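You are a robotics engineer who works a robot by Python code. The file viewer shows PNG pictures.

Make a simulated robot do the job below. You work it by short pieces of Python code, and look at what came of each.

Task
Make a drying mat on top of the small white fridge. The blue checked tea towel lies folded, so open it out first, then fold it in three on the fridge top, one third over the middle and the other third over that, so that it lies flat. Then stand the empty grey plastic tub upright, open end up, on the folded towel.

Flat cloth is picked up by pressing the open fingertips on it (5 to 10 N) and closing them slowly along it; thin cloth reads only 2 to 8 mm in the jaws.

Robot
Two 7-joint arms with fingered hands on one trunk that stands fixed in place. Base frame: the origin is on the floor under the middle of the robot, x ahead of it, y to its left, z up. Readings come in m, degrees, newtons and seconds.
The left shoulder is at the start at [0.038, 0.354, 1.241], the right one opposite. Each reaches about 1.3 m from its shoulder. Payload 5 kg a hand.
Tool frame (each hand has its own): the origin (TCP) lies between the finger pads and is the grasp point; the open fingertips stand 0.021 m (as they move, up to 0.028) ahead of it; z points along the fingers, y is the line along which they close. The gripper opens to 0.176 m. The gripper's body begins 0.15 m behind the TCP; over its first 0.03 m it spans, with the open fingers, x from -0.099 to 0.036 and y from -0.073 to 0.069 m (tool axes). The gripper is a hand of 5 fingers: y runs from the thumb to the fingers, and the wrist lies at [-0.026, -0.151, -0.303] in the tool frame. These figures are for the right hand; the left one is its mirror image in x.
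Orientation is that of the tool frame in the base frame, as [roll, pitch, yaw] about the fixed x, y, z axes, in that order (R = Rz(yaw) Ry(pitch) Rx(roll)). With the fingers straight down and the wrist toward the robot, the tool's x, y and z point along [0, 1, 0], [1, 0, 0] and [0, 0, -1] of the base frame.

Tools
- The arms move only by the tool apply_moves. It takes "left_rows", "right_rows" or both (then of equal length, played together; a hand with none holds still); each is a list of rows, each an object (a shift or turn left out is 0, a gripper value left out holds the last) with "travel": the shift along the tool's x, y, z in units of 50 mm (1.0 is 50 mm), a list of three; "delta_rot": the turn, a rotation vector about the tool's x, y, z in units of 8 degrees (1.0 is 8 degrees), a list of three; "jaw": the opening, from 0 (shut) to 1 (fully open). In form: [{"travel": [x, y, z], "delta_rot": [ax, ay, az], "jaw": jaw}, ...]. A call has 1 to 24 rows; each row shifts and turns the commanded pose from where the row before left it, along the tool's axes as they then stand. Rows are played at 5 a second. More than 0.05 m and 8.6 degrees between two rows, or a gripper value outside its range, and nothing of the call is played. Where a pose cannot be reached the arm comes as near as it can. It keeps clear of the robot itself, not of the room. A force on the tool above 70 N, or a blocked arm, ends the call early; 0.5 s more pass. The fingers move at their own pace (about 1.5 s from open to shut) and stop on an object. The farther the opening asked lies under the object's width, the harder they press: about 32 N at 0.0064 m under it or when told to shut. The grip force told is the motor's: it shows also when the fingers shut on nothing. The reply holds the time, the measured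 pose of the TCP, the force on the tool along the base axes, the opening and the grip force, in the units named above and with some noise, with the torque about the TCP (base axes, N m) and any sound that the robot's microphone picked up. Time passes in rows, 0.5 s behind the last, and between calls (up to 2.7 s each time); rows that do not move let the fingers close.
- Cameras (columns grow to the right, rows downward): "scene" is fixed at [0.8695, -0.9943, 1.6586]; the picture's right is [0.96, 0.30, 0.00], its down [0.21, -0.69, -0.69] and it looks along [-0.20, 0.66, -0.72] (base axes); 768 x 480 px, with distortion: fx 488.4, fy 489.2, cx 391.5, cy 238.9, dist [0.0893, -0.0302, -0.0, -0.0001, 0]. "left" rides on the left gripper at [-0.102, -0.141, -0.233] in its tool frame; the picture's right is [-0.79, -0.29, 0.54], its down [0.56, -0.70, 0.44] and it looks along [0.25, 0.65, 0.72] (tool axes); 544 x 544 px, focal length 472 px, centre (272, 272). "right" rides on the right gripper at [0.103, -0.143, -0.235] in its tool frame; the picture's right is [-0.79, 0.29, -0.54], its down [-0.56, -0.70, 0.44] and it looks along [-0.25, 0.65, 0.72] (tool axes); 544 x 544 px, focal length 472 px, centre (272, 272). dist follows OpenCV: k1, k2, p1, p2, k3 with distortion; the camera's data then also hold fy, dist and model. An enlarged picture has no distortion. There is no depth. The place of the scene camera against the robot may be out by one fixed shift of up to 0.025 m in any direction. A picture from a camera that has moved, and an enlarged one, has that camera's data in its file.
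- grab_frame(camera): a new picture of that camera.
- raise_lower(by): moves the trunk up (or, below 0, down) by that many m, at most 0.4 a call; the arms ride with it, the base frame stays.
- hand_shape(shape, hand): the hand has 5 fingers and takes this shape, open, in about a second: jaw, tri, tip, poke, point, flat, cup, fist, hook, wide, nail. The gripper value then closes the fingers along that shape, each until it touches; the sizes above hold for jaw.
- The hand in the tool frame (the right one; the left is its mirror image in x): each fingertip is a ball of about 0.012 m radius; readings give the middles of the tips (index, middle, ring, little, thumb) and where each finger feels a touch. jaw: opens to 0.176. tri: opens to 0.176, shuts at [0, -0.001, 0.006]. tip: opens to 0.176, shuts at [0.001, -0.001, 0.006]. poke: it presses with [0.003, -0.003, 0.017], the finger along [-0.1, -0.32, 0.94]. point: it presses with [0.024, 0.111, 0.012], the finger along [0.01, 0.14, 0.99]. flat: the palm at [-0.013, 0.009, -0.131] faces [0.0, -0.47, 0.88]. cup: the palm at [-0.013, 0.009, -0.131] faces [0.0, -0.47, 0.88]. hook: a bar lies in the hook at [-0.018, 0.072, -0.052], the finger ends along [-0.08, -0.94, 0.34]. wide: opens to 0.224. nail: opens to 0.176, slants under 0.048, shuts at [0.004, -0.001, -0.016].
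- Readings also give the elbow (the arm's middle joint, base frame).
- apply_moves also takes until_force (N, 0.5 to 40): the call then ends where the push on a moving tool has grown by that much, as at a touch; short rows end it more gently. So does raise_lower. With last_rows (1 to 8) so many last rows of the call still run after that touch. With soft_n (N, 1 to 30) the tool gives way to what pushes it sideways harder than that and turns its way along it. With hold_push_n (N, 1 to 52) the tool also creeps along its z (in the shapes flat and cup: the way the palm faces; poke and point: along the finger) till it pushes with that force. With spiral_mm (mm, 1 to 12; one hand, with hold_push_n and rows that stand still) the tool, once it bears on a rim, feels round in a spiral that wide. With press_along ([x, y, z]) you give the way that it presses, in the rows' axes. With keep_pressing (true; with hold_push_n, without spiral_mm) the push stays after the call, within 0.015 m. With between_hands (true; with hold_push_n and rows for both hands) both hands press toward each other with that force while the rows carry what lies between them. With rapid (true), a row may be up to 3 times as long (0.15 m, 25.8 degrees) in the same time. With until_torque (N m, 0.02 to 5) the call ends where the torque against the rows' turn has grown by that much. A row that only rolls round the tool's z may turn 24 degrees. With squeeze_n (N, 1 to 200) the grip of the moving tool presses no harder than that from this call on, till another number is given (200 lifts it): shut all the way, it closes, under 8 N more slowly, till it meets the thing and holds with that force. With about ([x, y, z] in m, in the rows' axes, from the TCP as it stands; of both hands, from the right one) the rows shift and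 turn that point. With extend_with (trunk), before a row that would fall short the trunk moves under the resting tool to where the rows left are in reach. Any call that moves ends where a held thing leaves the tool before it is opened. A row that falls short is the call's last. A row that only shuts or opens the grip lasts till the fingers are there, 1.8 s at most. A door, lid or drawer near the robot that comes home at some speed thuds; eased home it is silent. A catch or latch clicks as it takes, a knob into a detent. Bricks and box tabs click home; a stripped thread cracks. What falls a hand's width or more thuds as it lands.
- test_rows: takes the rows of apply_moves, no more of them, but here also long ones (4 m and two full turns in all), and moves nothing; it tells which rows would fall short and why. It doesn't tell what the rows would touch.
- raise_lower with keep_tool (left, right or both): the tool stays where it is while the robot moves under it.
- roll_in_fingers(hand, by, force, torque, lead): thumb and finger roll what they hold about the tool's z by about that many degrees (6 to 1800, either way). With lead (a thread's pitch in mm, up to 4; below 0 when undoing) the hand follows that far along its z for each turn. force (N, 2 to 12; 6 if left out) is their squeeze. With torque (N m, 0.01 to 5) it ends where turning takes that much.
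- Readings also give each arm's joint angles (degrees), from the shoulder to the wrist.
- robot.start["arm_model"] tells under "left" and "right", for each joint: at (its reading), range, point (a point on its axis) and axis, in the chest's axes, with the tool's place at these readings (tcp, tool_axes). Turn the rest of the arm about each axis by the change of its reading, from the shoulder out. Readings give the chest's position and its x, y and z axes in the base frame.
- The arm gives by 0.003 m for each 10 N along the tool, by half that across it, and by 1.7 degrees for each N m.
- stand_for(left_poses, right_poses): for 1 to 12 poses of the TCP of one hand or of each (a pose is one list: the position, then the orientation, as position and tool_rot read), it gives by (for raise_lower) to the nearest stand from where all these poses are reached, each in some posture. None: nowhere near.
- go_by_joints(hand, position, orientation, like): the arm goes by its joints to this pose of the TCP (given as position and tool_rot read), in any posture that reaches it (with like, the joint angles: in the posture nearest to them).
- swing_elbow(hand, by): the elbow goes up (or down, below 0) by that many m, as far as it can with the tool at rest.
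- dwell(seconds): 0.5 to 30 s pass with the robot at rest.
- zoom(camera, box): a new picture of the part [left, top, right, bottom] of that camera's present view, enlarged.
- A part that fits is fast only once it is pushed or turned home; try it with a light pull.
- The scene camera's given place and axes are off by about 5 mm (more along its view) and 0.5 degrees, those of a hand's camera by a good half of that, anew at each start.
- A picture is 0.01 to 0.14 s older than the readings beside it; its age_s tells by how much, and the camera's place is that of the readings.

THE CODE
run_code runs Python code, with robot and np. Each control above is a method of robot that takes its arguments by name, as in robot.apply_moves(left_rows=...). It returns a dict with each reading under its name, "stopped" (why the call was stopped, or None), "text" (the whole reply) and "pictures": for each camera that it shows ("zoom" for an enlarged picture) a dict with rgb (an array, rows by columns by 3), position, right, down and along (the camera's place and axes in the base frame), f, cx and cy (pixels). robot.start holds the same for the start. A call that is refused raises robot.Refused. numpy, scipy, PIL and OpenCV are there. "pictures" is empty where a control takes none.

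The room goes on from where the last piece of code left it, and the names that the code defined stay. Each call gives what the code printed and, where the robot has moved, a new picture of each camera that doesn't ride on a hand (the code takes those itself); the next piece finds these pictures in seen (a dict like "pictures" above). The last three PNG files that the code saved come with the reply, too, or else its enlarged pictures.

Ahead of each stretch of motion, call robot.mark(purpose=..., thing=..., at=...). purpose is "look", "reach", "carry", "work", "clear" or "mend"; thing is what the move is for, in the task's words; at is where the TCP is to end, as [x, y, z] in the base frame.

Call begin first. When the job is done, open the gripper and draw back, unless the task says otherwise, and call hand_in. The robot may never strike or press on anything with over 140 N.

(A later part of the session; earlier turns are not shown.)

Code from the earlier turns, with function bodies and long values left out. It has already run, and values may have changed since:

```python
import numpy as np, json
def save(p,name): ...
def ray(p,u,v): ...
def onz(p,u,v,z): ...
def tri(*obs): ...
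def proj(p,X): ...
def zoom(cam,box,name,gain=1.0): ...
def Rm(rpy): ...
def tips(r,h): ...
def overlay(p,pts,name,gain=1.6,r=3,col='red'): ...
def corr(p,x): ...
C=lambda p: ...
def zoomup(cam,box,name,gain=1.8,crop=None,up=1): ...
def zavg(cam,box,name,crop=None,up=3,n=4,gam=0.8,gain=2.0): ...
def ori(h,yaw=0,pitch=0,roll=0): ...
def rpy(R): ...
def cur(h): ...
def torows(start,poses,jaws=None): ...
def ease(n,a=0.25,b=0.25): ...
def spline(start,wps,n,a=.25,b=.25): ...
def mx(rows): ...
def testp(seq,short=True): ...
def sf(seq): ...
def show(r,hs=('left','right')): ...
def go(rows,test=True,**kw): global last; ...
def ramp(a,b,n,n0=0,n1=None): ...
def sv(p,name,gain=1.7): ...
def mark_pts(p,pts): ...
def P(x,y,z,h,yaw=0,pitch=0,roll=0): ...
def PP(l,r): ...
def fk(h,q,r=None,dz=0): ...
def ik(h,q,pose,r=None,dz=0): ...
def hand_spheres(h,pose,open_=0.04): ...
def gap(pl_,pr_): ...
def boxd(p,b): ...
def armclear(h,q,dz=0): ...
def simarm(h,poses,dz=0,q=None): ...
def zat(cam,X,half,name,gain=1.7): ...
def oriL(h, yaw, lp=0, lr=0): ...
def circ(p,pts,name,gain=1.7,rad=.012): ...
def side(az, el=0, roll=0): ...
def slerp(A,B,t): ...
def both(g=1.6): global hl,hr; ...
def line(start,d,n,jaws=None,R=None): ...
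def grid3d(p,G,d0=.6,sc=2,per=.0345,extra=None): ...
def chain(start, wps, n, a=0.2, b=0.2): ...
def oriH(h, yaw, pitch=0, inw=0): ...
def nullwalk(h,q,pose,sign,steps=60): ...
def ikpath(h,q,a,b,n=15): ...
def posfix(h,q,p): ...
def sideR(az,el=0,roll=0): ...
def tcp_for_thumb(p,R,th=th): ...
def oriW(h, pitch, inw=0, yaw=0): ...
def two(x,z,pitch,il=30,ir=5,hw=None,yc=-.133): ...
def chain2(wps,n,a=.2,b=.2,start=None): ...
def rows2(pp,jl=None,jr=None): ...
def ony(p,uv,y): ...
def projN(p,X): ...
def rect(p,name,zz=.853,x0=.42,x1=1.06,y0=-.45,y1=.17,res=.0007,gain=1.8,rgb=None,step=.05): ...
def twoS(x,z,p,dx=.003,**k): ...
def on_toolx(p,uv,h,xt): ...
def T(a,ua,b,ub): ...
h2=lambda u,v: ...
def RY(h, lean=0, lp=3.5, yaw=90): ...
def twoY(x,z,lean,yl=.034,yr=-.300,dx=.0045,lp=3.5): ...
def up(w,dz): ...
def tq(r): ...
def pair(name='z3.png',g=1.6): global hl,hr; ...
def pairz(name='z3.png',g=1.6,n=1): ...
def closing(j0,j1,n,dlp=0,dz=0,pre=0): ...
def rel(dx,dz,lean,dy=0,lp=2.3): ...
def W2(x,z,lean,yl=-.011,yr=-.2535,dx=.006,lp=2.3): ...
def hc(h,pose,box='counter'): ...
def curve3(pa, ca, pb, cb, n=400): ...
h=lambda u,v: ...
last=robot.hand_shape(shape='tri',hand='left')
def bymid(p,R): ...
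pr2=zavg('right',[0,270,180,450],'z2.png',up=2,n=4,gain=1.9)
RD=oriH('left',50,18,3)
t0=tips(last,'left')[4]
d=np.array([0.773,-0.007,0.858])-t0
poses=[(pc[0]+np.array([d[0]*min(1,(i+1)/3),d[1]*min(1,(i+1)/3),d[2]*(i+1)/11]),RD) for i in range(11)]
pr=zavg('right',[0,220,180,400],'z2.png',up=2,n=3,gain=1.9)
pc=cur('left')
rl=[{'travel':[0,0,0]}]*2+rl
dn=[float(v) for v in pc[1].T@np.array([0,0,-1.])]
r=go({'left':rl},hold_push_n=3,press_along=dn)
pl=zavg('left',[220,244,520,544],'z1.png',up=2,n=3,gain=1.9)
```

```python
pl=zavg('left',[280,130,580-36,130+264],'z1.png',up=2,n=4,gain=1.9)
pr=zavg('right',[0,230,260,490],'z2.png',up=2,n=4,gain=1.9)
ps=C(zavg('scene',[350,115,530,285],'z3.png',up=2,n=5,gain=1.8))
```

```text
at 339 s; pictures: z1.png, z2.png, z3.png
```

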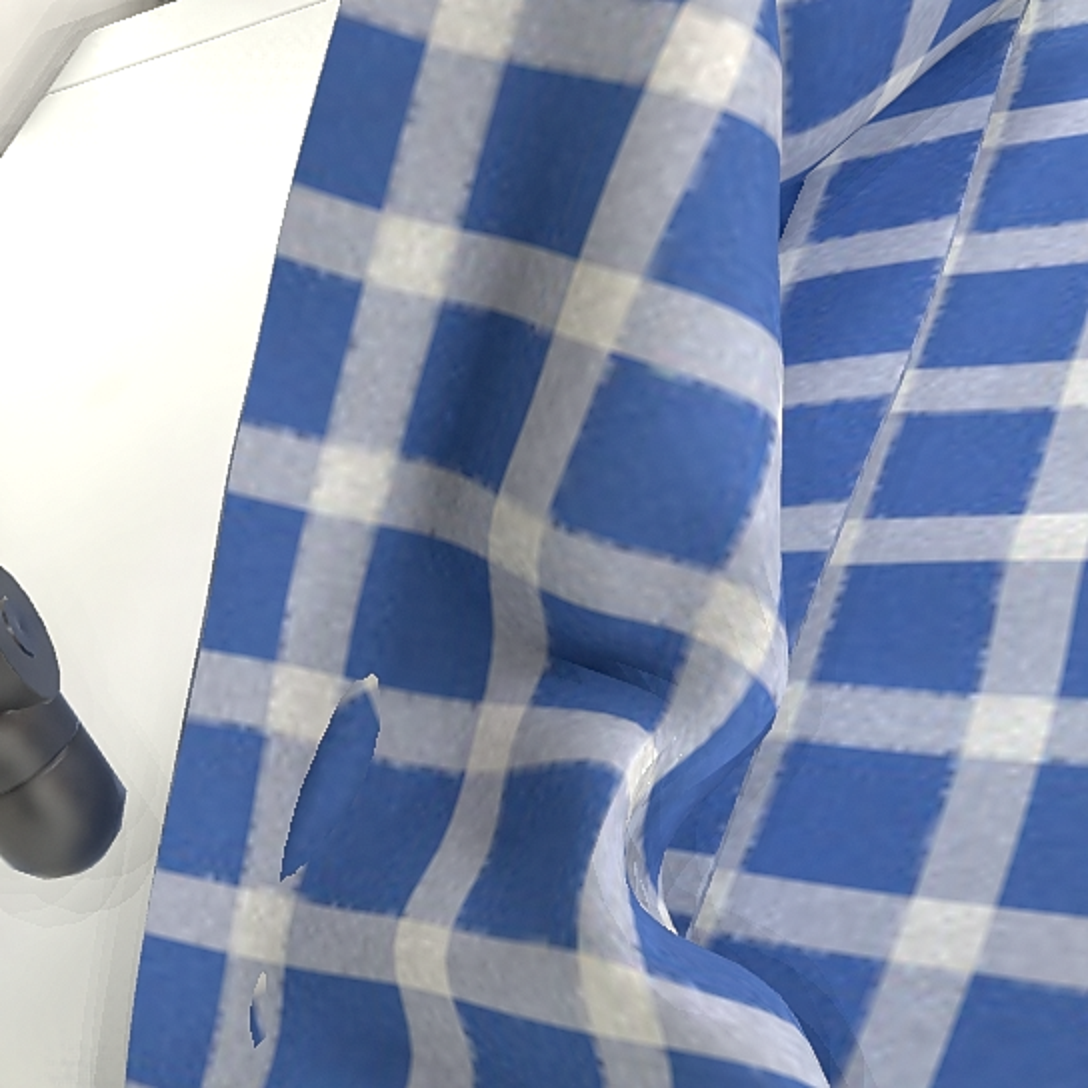

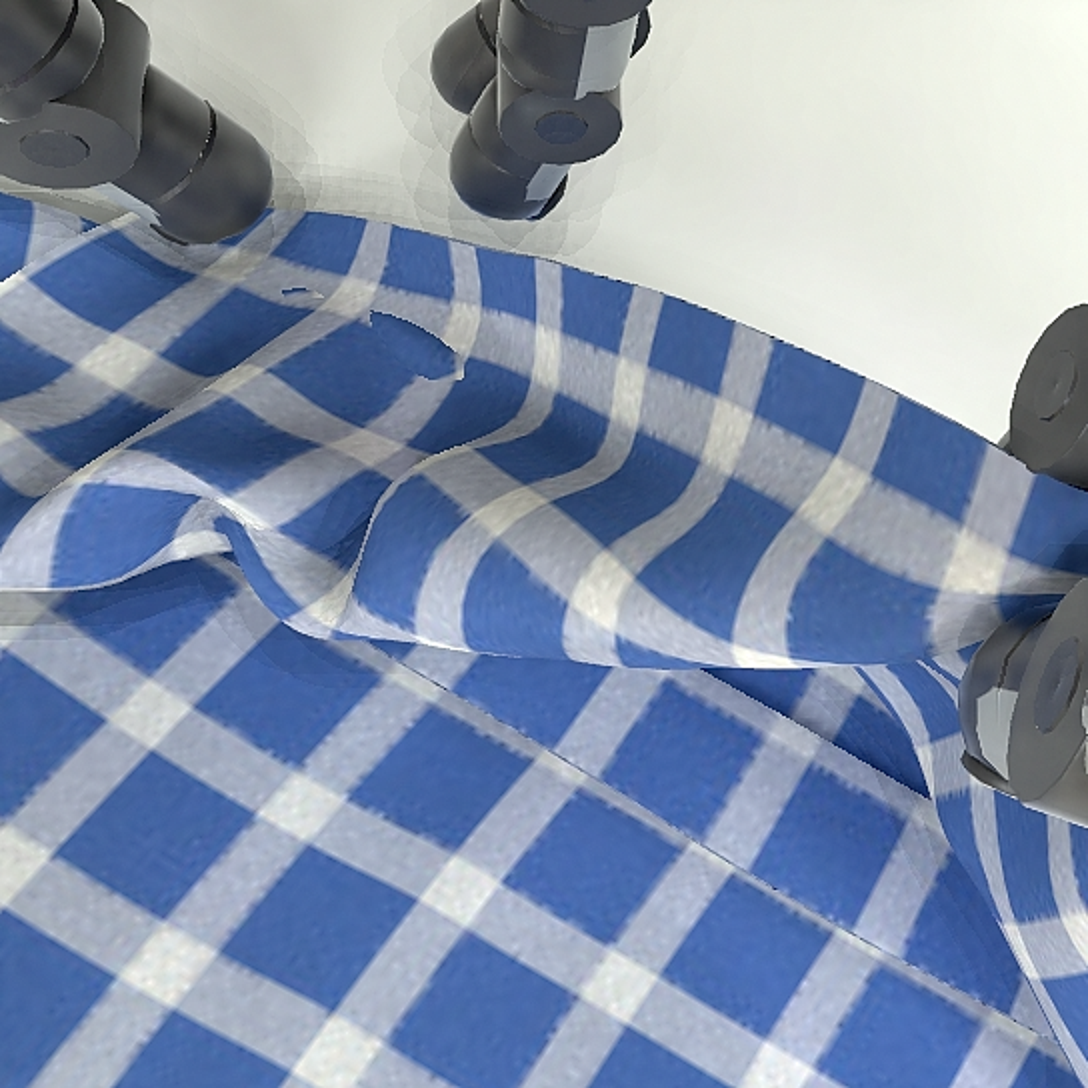

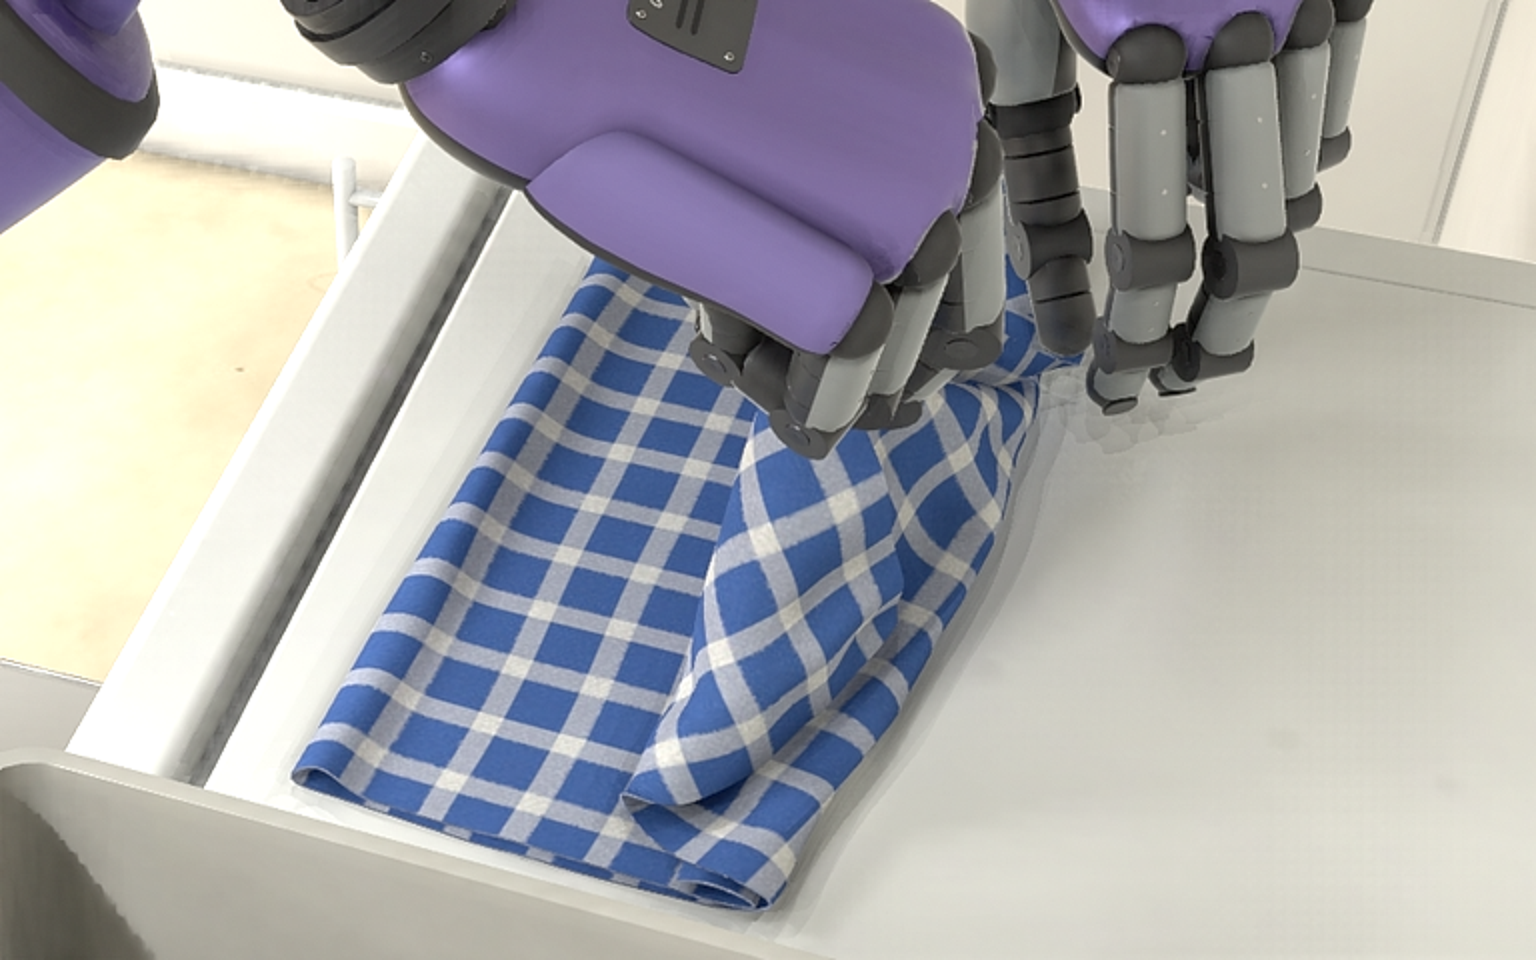

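```python
for nm,a,b in [('e2',(150,897),(378,222)),('e3',(193,685),(462,240)),('e4',(234,457),(548,260)),('e5',(286,218),(648,288)),
 ('s2r1',(260,920),(350,298)),('s3r1',(305,703),(465,322)),('s4r1',(352,487),(547,355)),('s5r1',(415,255),(630,392)),('s6r1',(475,25),(728,435)),
 ('s2r2',(422,955),(225,385)),('s3r2',(500,735),(362,450)),('s4r2',(517,535),(445,455)),('s5r2',(597,305),(510,510)),('s6r2',(700,55),(600,590)),('s4r3',(735,625),(330,610)),('flat',(1005,722),(305,805)),('flat2',(945,925),(150,712))]:
    print(nm,T(pl,h(*a),pr,h(*b)))
for nm,uv in [('near right',(295,775)),('near mid',(440,520)),('near left',(590,260)),('far right',(770,905)),('bulge',(1005,520)),('bulge2',(935,650))]: print(nm,onz(ps,*h(*uv),.858))
```

```text
e2 (array([ 0.8093, -0.0355,  0.8778]), np.float64(0.0011))
e3 (array([ 0.8001, -0.0589,  0.8979]), np.float64(0.0004))
e4 (array([ 0.7893, -0.0817,  0.9202]), np.float64(0.0007))
e5 (array([ 0.7782, -0.1053,  0.9416]), np.float64(0.0006))
s2r1 (array([ 0.7957, -0.0385,  0.8686]), np.float64(0.0018))
s3r1 (array([ 0.7915, -0.0662,  0.8847]), np.float64(0.0002))
s4r1 (array([ 0.7804, -0.0889,  0.9053]), np.float64(0.0011))
s5r1 (array([ 0.7667, -0.1106,  0.9272]), np.float64(0.0011))
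s6r1 (array([ 0.7551, -0.1323,  0.9467]), np.float64(0.0016))
s2r2 (array([ 0.7637, -0.0324,  0.8721]), np.float64(0.0035))
s3r2 (array([ 0.7604, -0.0643,  0.8785]), np.float64(0.0025))
s4r2 (array([ 0.7556, -0.0832,  0.8981]), np.float64(0.0013))
s5r2 (array([ 0.7407, -0.1034,  0.9183]), np.float64(0.0023))
s6r2 (array([ 0.7256, -0.1268,  0.9362]), np.float64(0.0031))
s4r3 (array([ 0.7288, -0.0792,  0.8814]), np.float64(0.0051))
flat (array([ 0.7079, -0.0897,  0.8483]), np.float64(0.0038))
flat2 (array([ 0.7095, -0.0562,  0.85  ]), np.float64(0.0034))
near right [ 0.565  -0.3374  0.858 ]
near mid [ 0.5733 -0.1833  0.858 ]
near left [0.5845 0.0068 0.858 ]
far right [ 0.7552 -0.3478  0.858 ]
bulge [ 0.8009 -0.1154  0.858 ]
bulge2 [ 0.7877 -0.1998  0.858 ]
at 339 s; pictures: none, as the robot has not moved
```

```python
tr=(np.array([0.822,-0.182,0.967]),oriH('right',3,5,18))
poses=chain(cur('right'),[tr],9)
g_=min(gap(cur('left'),p) for p in poses);print(g_);assert g_>.03
robot.mark(purpose='mend',thing='blue checked tea towel',at=[0.822,-0.182,0.967])
r=go({'right':torows(cur('right'),poses)});show(r);print(tips(r,'left')[4])
pair()
pl=zavg('left',[250,340,410,500],'z1.png',up=2,n=4,gain=1.9)
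ps=C(zavg('scene',[450,150,514,190],'z2.png',up=2,n=6,gain=1.8))
```

```text
0.10698525043302132
t 341.6 stopped None
left [0.8249, -0.0128, 0.8817] [162.1, 3.0, 39.2] F [-0.7, 0.0, 4.5] w 0.0362 gf 0.0 elb [0.3839, 0.5366, 1.1836]
right [0.821, -0.1841, 0.9684] [175.0, -17.9, 94.6] F [-0.4, 0.2, 0.7] w 0.0 gf 15.2 elb [0.2512, -0.4736, 1.0508]
[0.8053 0.0096 0.8674]
at 342 s; pictures: scene, z3.png, z1.png, z2.png
```

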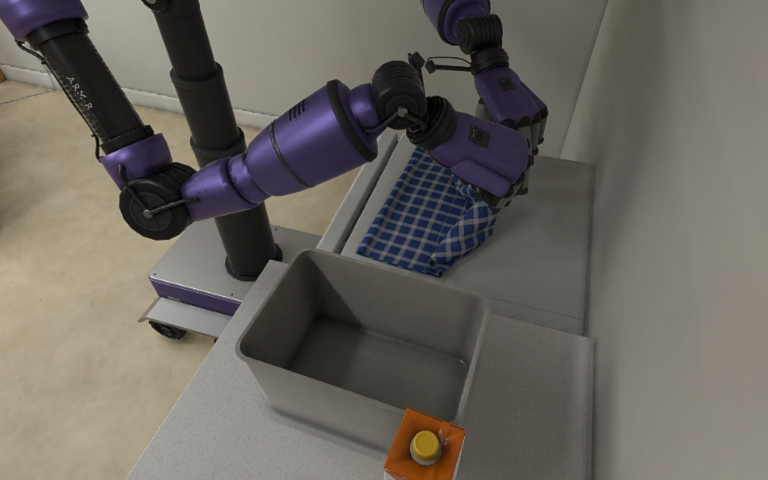

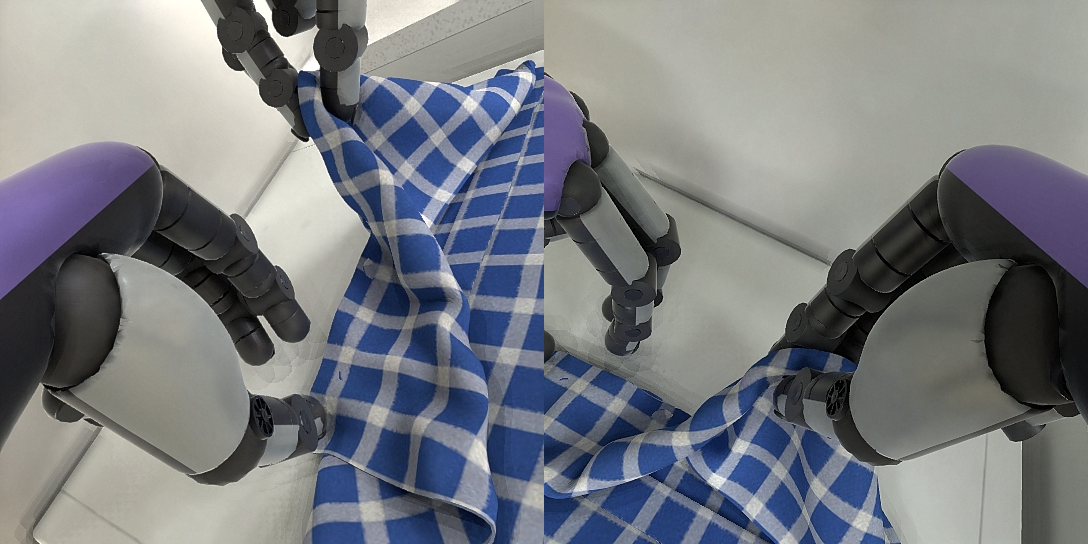

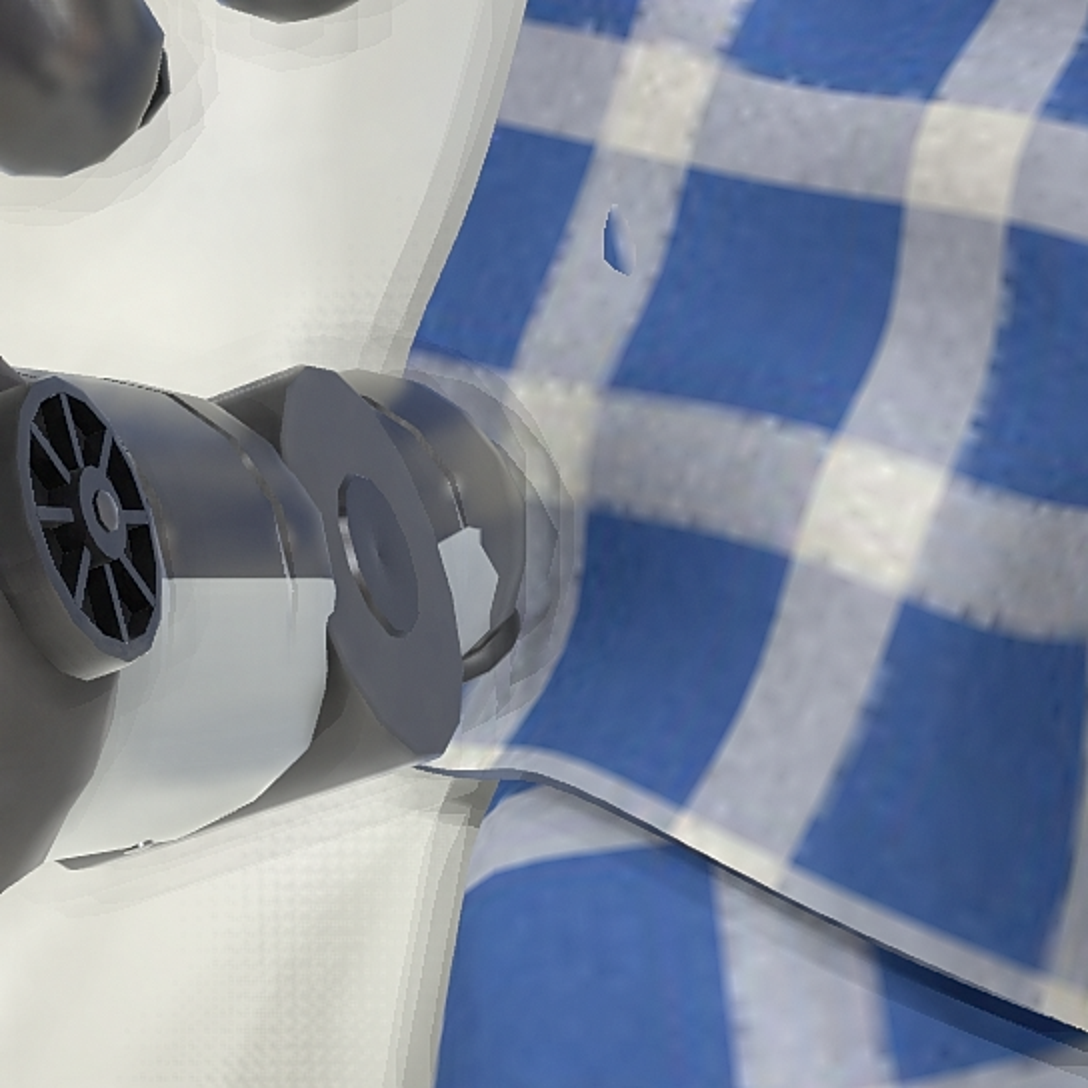

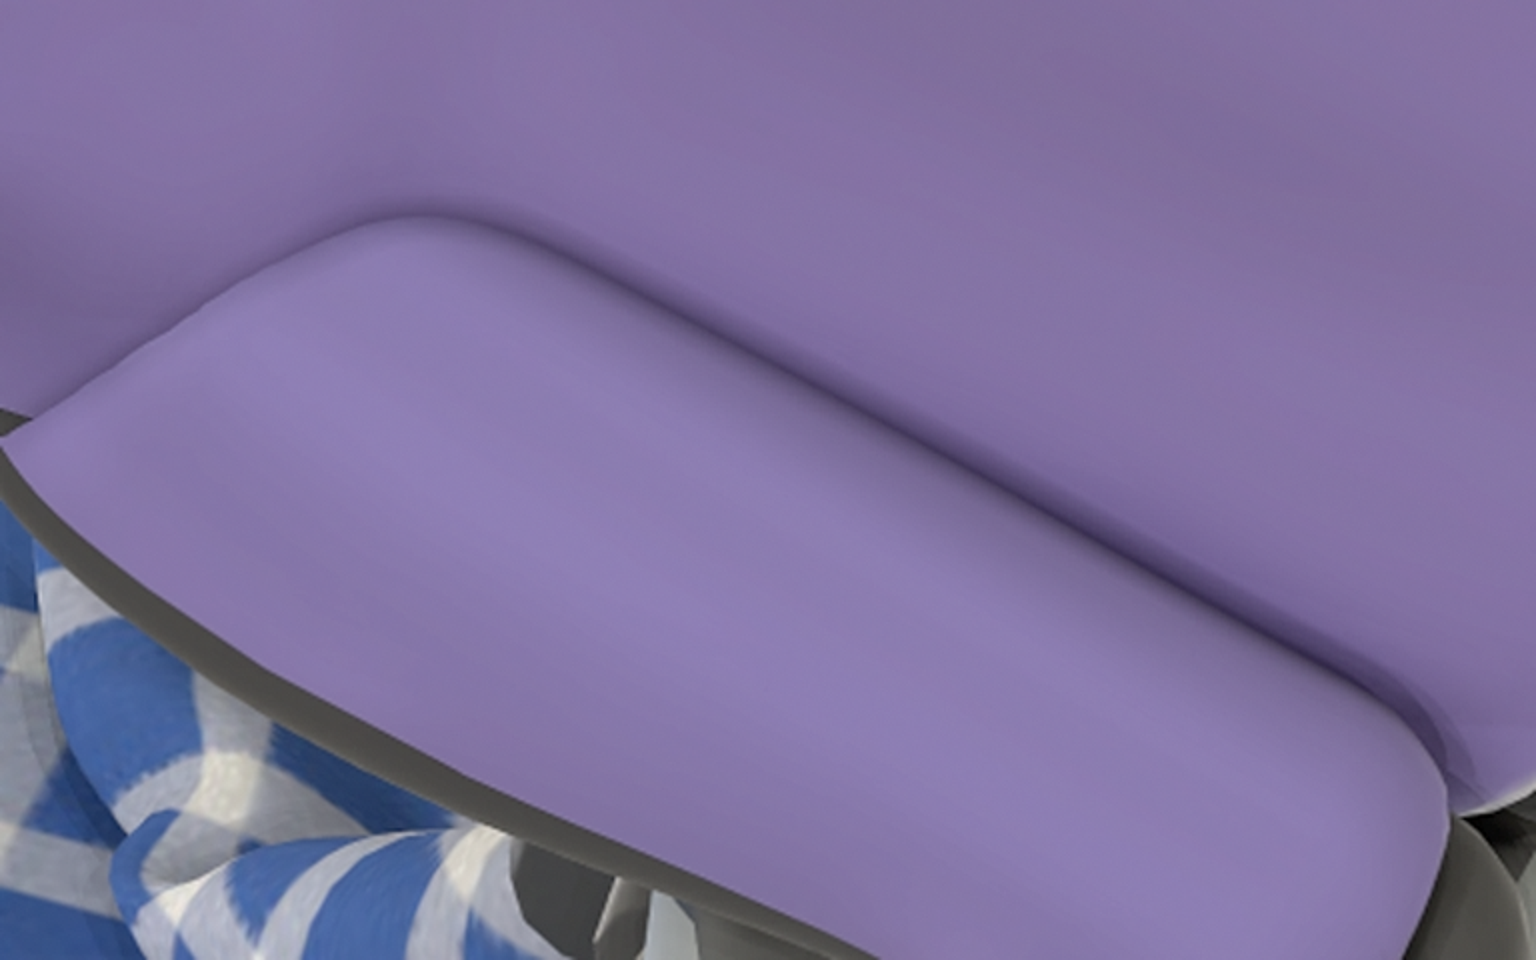

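```python
for z in (.855,.86):
    print(z,'edge',onz(pl,*h(410,355),z),onz(pl,*h(500,120),z),'side r1',onz(pl,*h(470,775),z),'fold',onz(pl,*h(497,785),z),onz(pl,*h(440,1080),z),'poke',onz(pl,*h(615,240),z))
t0=tips(last,'left')[4]
print(t0,np.array(proj(pl,t0))*2,np.array(proj(pl,t0-[0,0,.013]))*2)
pr=zavg('right',[0,300,110,410],'z2.png',up=2,n=4,gain=1.9)
print(np.array(proj(pr,t0))*2)
```

```text
0.855 edge [ 0.8208 -0.0167  0.855 ] [ 0.8227 -0.0425  0.855 ] side r1 [0.7958 0.0191 0.855 ] fold [0.7929 0.0193 0.855 ] [0.7875 0.0419 0.855 ] poke [ 0.8037 -0.0309  0.855 ]
0.86 edge [ 0.8161 -0.0142  0.86  ] [ 0.818  -0.0394  0.86  ] side r1 [0.7917 0.0208 0.86  ] fold [0.7889 0.021  0.86  ] [0.7836 0.043  0.86  ] poke [ 0.7994 -0.028   0.86  ]
[0.8053 0.0096 0.8674] [349.3249 571.9684] [430.3799 649.8067]
[-150.5815  430.9743]
at 342 s; pictures: z2.png
```

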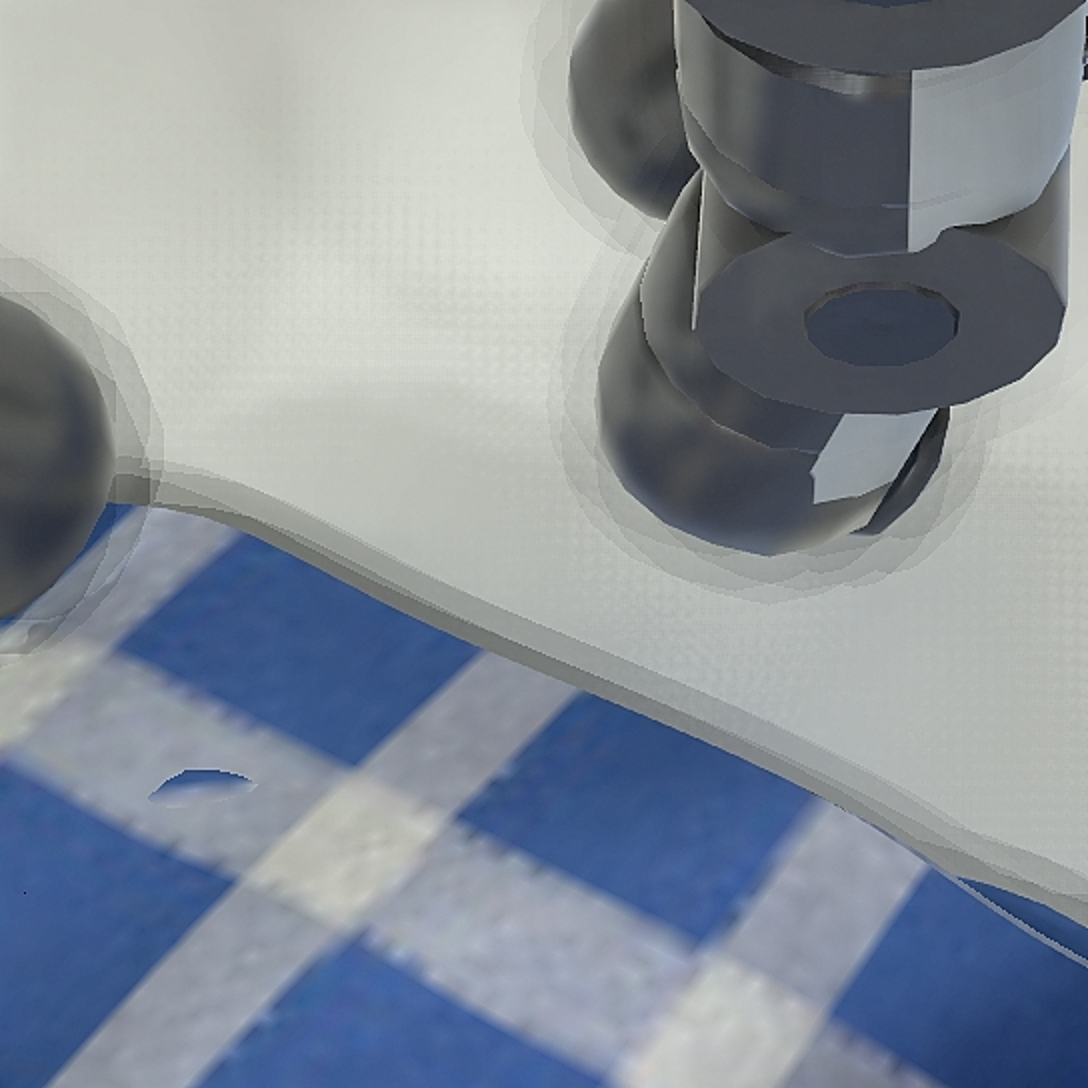

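```python
pc=cur('left')
poses=[(pc[0]+np.array(d),pc[1]) for d in [(0,0,.006),(0.002,0.003,.011),(0.007,0.0105,.011),(0.0075,0.011,.006),(0.0075,0.011,.002)]]
robot.mark(purpose='mend',thing='blue checked tea towel',at=[0.91,0.03,0.881])
r=go({'left':torows(pc,poses)});print(tips(r,'left')[4],r['left_contact_force'])
pl=zavg('left',[250,340,410,500],'z2.png',up=2,n=2,gain=1.9)
pc=cur('left')
rl=[{'travel':[0,0,0]}]*3+line(pc,[0.024,0.004,0],5)
dn=[float(v) for v in pc[1].T@np.array([0,0,-1.])]
r=go({'left':rl},hold_push_n=2.5,press_along=dn);show(r);print(tips(r,'left')[4])
pair()
pl=zavg('left',[220,244,520,544],'z1.png',up=2,n=3,gain=1.9)
```

```text
[0.8137 0.0205 0.8682] [-0.1, 0.0, -0.3]
t 345.2 stopped None
left [0.8565, 0.0006, 0.8813] [162.3, 3.2, 39.1] F [-0.3, -0.3, 3.3] w 0.0374 gf 0.1 elb [0.3966, 0.5325, 1.2004]
right [0.8209, -0.1841, 0.9683] [174.7, -17.9, 94.6] F [0.4, -0.3, 0.2] w 0.0 gf 15.2 elb [0.2477, -0.4744, 1.0509]
[0.838  0.0214 0.8664]
at 345 s; pictures: scene, z2.png, z3.png, z1.png
```

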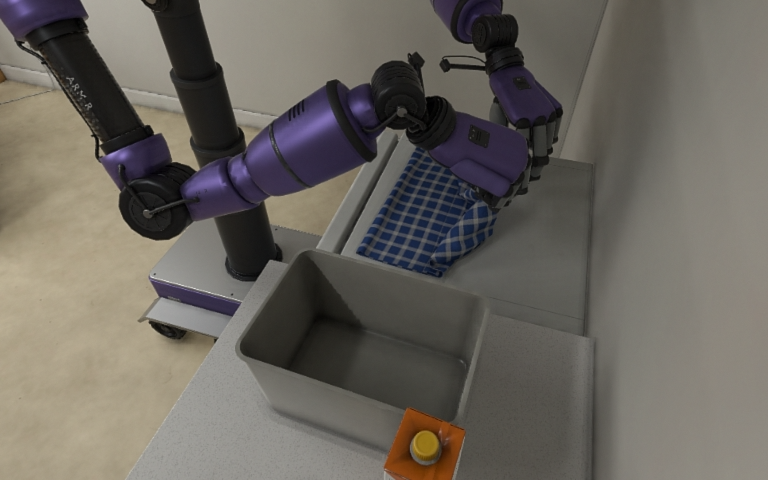

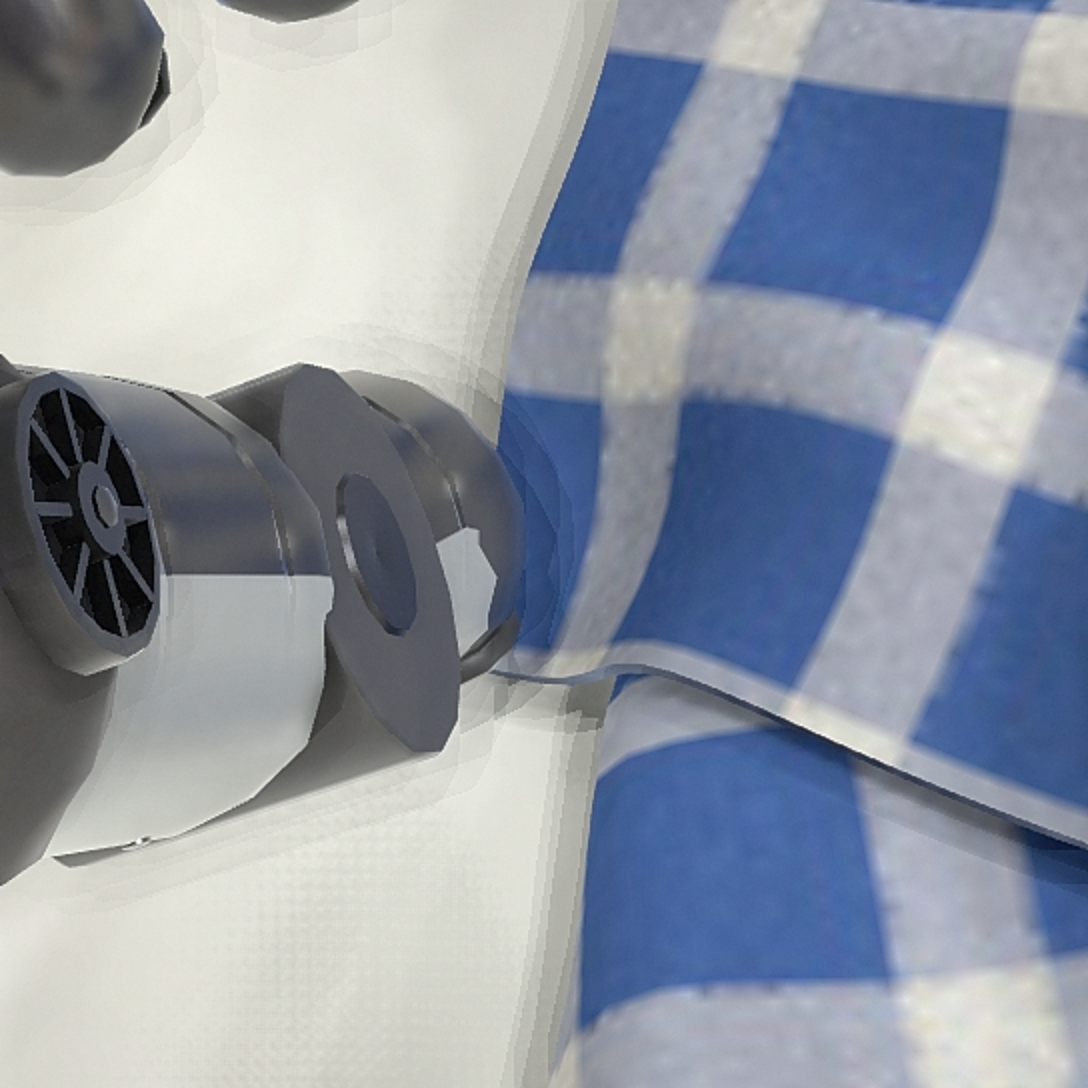

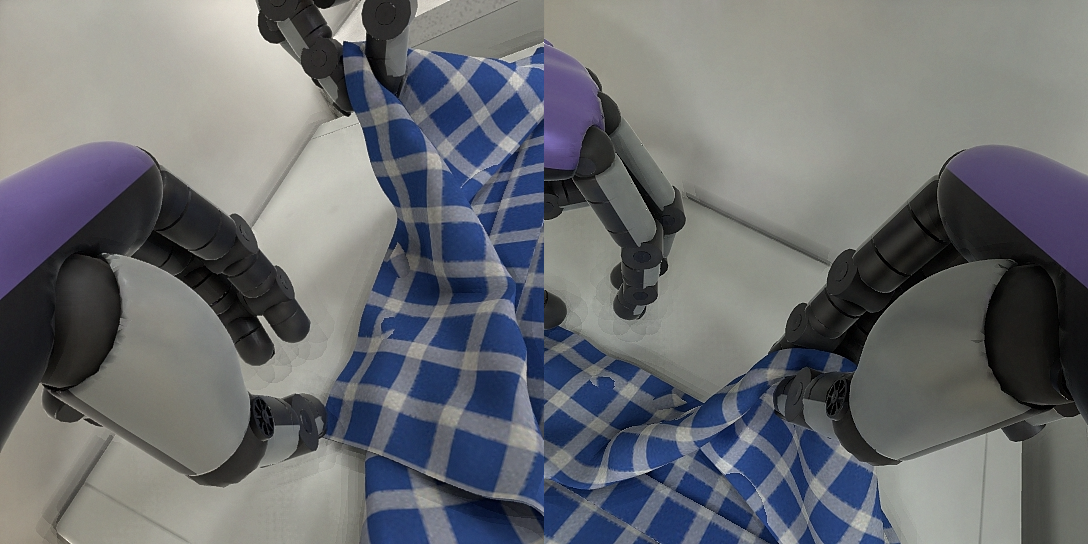

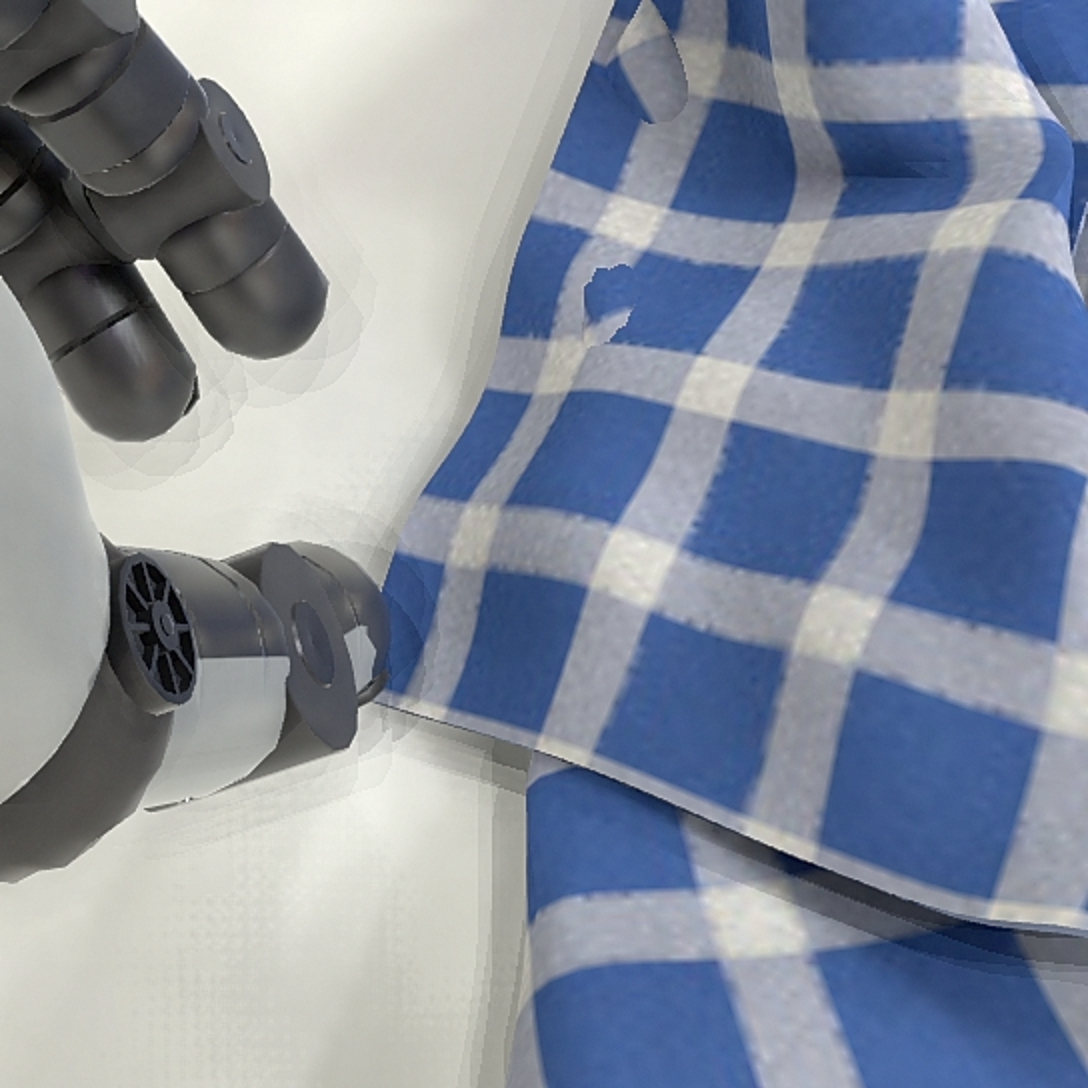

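```python
tr=(np.array([0.862,-0.16,0.942]),oriH('right',3,5,20))
poses=chain(cur('right'),[tr],6)
g_=min(gap(cur('left'),p) for p in poses);print(g_);assert g_>.03
r=go({'right':torows(cur('right'),poses)})
pc=cur('left')
poses=chain(pc,[(pc[0]+np.array([0.074,0.045,0]),pc[1])],11)
rl=torows(pc,poses)
dn=[float(v) for v in pc[1].T@np.array([0,0,-1.])]
r=go({'left':rl},hold_push_n=3,press_along=dn);show(r);print(tips(r,'left')[4])
pair()
pl=zavg('left',[220,220,544,544],'z1.png',up=2,n=3,gain=1.9)
```

```text
0.0967176335997941
t 349.4 stopped None
left [0.9303, 0.0467, 0.8812] [162.3, 3.5, 39.1] F [-1.2, -0.8, 4.1] w 0.0358 gf 0.1 elb [0.4207, 0.5069, 1.212]
right [0.861, -0.1585, 0.9415] [174.6, -19.8, 95.0] F [0.1, 0.5, 0.7] w 0.0 gf 15.2 elb [0.2688, -0.4505, 1.0577]
[0.911  0.07   0.8671]
at 350 s; pictures: scene, z3.png, z1.png
```

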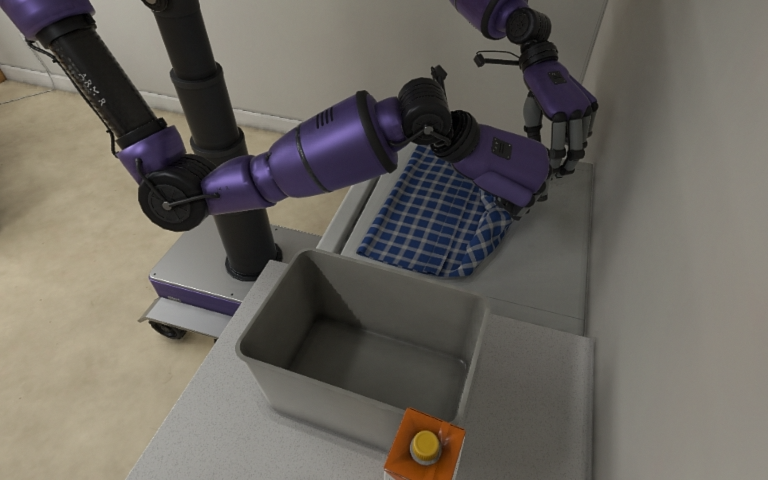

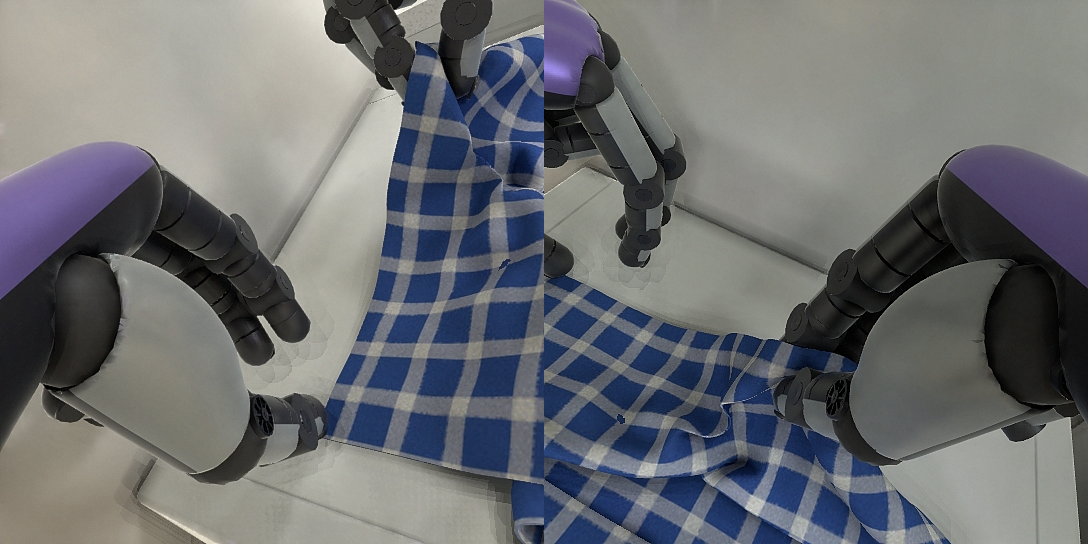

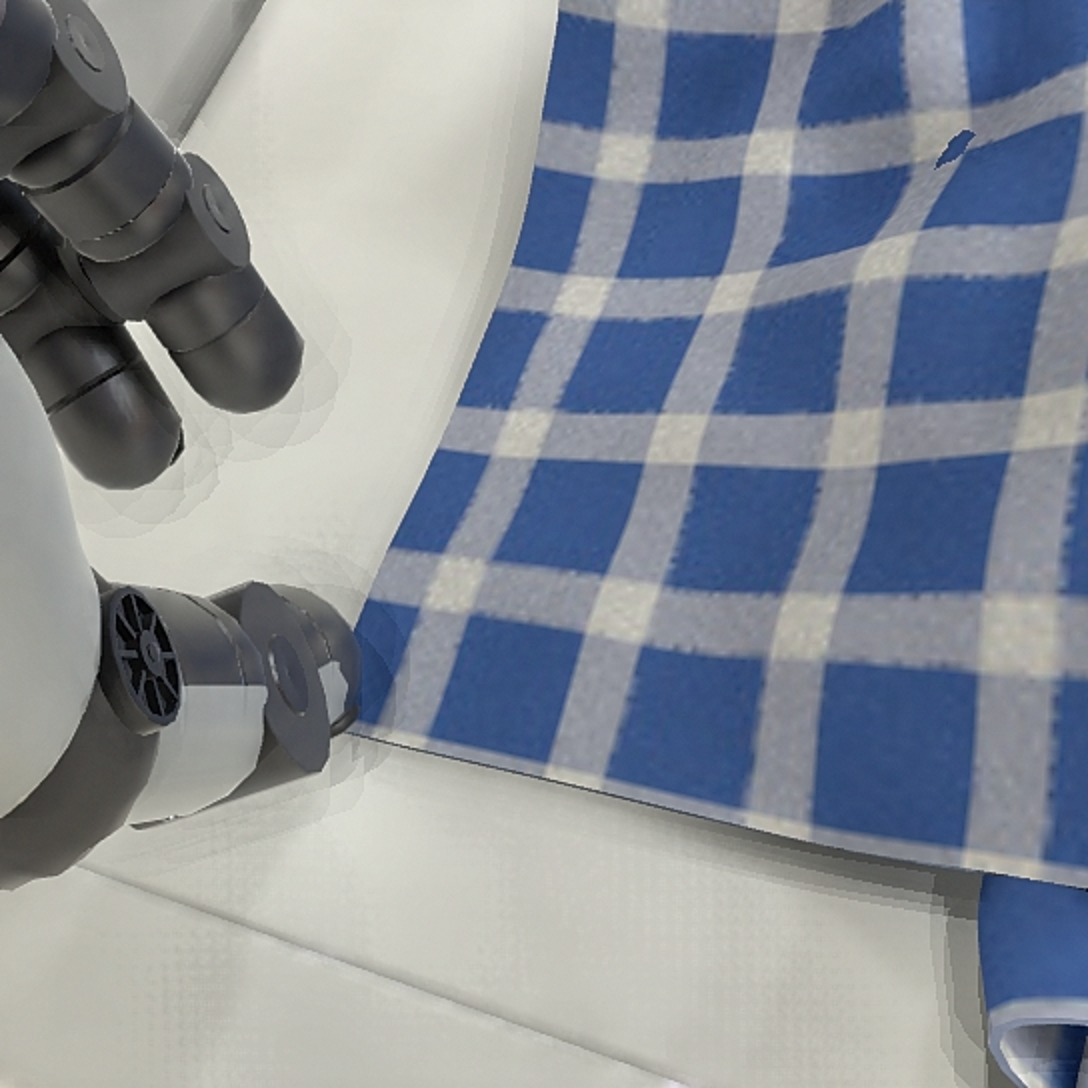

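```python
for nm,uv in [('side r1',(402,742)),('side r2',(575,783)),('side r3',(778,825)),('e1',(377,572)),('e2',(447,428)),('e3',(505,288)),('e4',(538,142)),('s1r1',(455,583)),('s1r2',(625,608)),('s2r1',(525,433)),('s2r2',(675,435)),('s3r1',(583,295))]:
    print(nm,onz(pl,*h(*uv),.854))
pr=zavg('right',[0,200,260,460],'z2.png',up=2,n=3,gain=1.9)
```

```text
side r1 [0.8938 0.0686 0.854 ]
side r2 [0.8618 0.0688 0.854 ]
side r3 [0.8309 0.0682 0.854 ]
e1 [0.9126 0.0389 0.854 ]
e2 [0.9106 0.007  0.854 ]
e3 [ 0.9109 -0.0273  0.854 ]
e4 [ 0.9183 -0.0686  0.854 ]
s1r1 [0.8956 0.039  0.854 ]
s1r2 [0.863  0.0393 0.854 ]
s2r1 [0.8934 0.0072 0.854 ]
s2r2 [0.8642 0.0059 0.854 ]
s3r1 [ 0.8925 -0.0252  0.854 ]
at 350 s; pictures: z2.png
```

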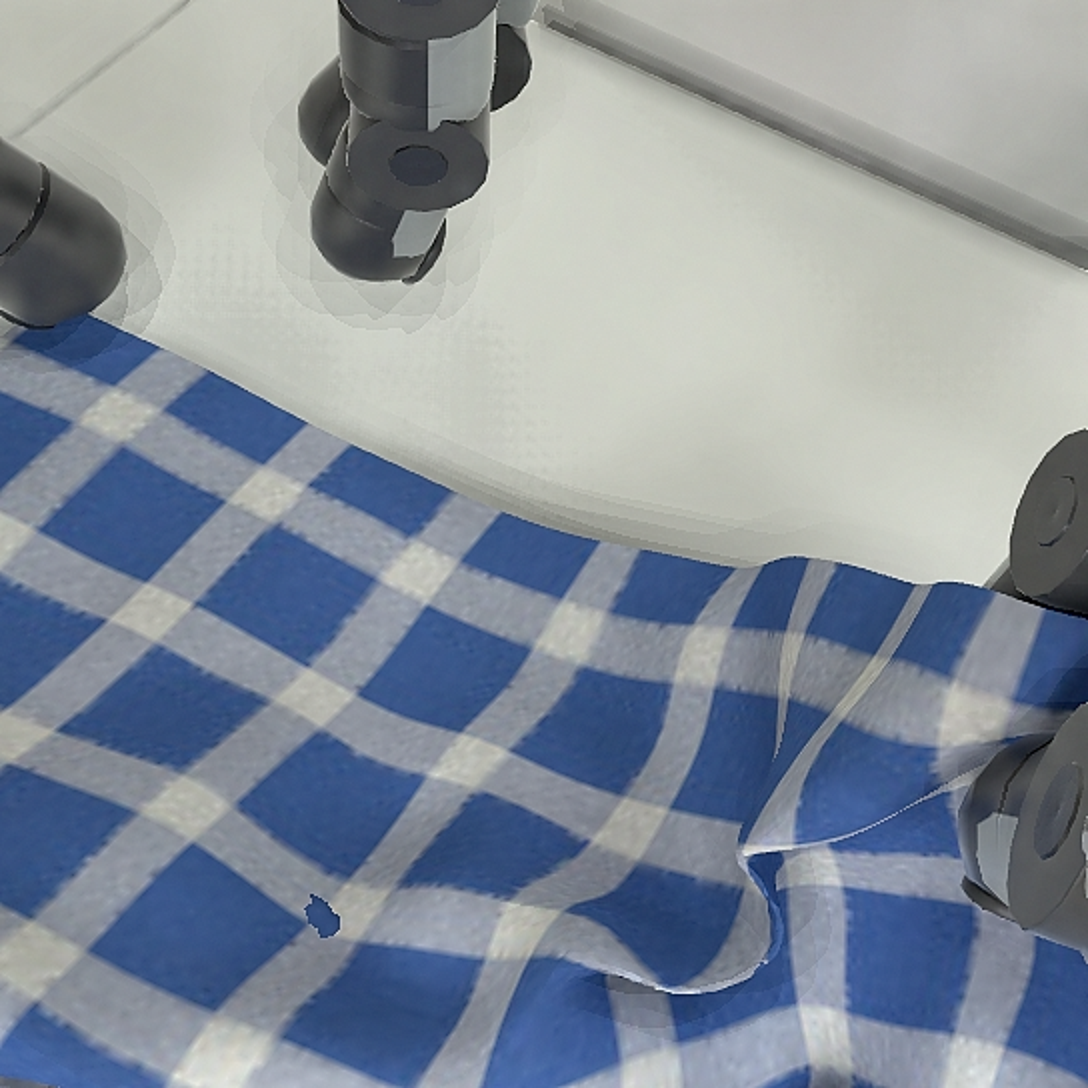

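```python
def thy(j): return np.array([0.0003,-0.0135-0.0895*j,0.0046])
def byth(p,R,j): return (np.array(p)-R@thy(j),R)
RP=oriH('left',45,3,1)
n=11
js=ramp(0.2,0.5,n,1,8)
s_=ease(n,.3,.3)
t0=tips(last,'left')[4];t1=np.array([0.871,0.055,0.8695])
poses=[]
for i in range(n):
    f_=np.clip((i-0.5)/7.5,0,1);f_=f_*f_*(3-2*f_)
    lift=[.008,.015,.018,.019,.019,.019,.018,.015,.010,.004,0][i]
    poses.append(byth(t0+(t1-t0)*f_+[0,0,lift],slerp(cur('left')[1],RP,f_),js[i]))
g_=min(gap(p,cur('right')) for p in poses);print(g_);assert g_>.03
rl=torows(cur('left'),poses,js);print(mx(rl))
robot.mark(purpose='mend',thing='blue checked tea towel',at=[float(v) for v in poses[-1][0]])
r=go({'left':rl});print(tips(r,'left')[[0,1,4]],r['left_contact_force'])
pc=cur('left');dn=[float(v) for v in pc[1].T@np.array([0,0,-1.])]
r=go({'left':[{'travel':[0,0,0]}]*3},hold_push_n=5,press_along=dn,keep_pressing=True);show(r);print(tips(r,'left')[[0,1,4]])
pair()
pl=zavg('left',[220,220,544,544],'z1.png',up=2,n=3,gain=1.9)
```

```text
0.09458375118799894
(np.float64(0.18), np.float64(0.39))
[[ 0.9421 -0.0364  0.873 ]
 [ 0.9631 -0.0162  0.8733]
 [ 0.8716  0.0539  0.8681]] [1.1, -0.4, 0.2]
t 353.7 stopped None
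left [0.9129, 0.0126, 0.8741] [176.9, 0.8, 44.6] F [-0.5, 0.5, 4.1] w 0.0868 gf 0.2 elb [0.4582, 0.4528, 1.2542]
right [0.8609, -0.1588, 0.9415] [174.6, -19.8, 95.0] F [0.0, -0.1, -0.4] w 0.0 gf 14.7 elb [0.2682, -0.4523, 1.059]
[[ 0.9424 -0.0381  0.8705]
 [ 0.9634 -0.0179  0.8708]
 [ 0.8718  0.0522  0.866 ]]
at 354 s; pictures: scene, z3.png, z1.png
```

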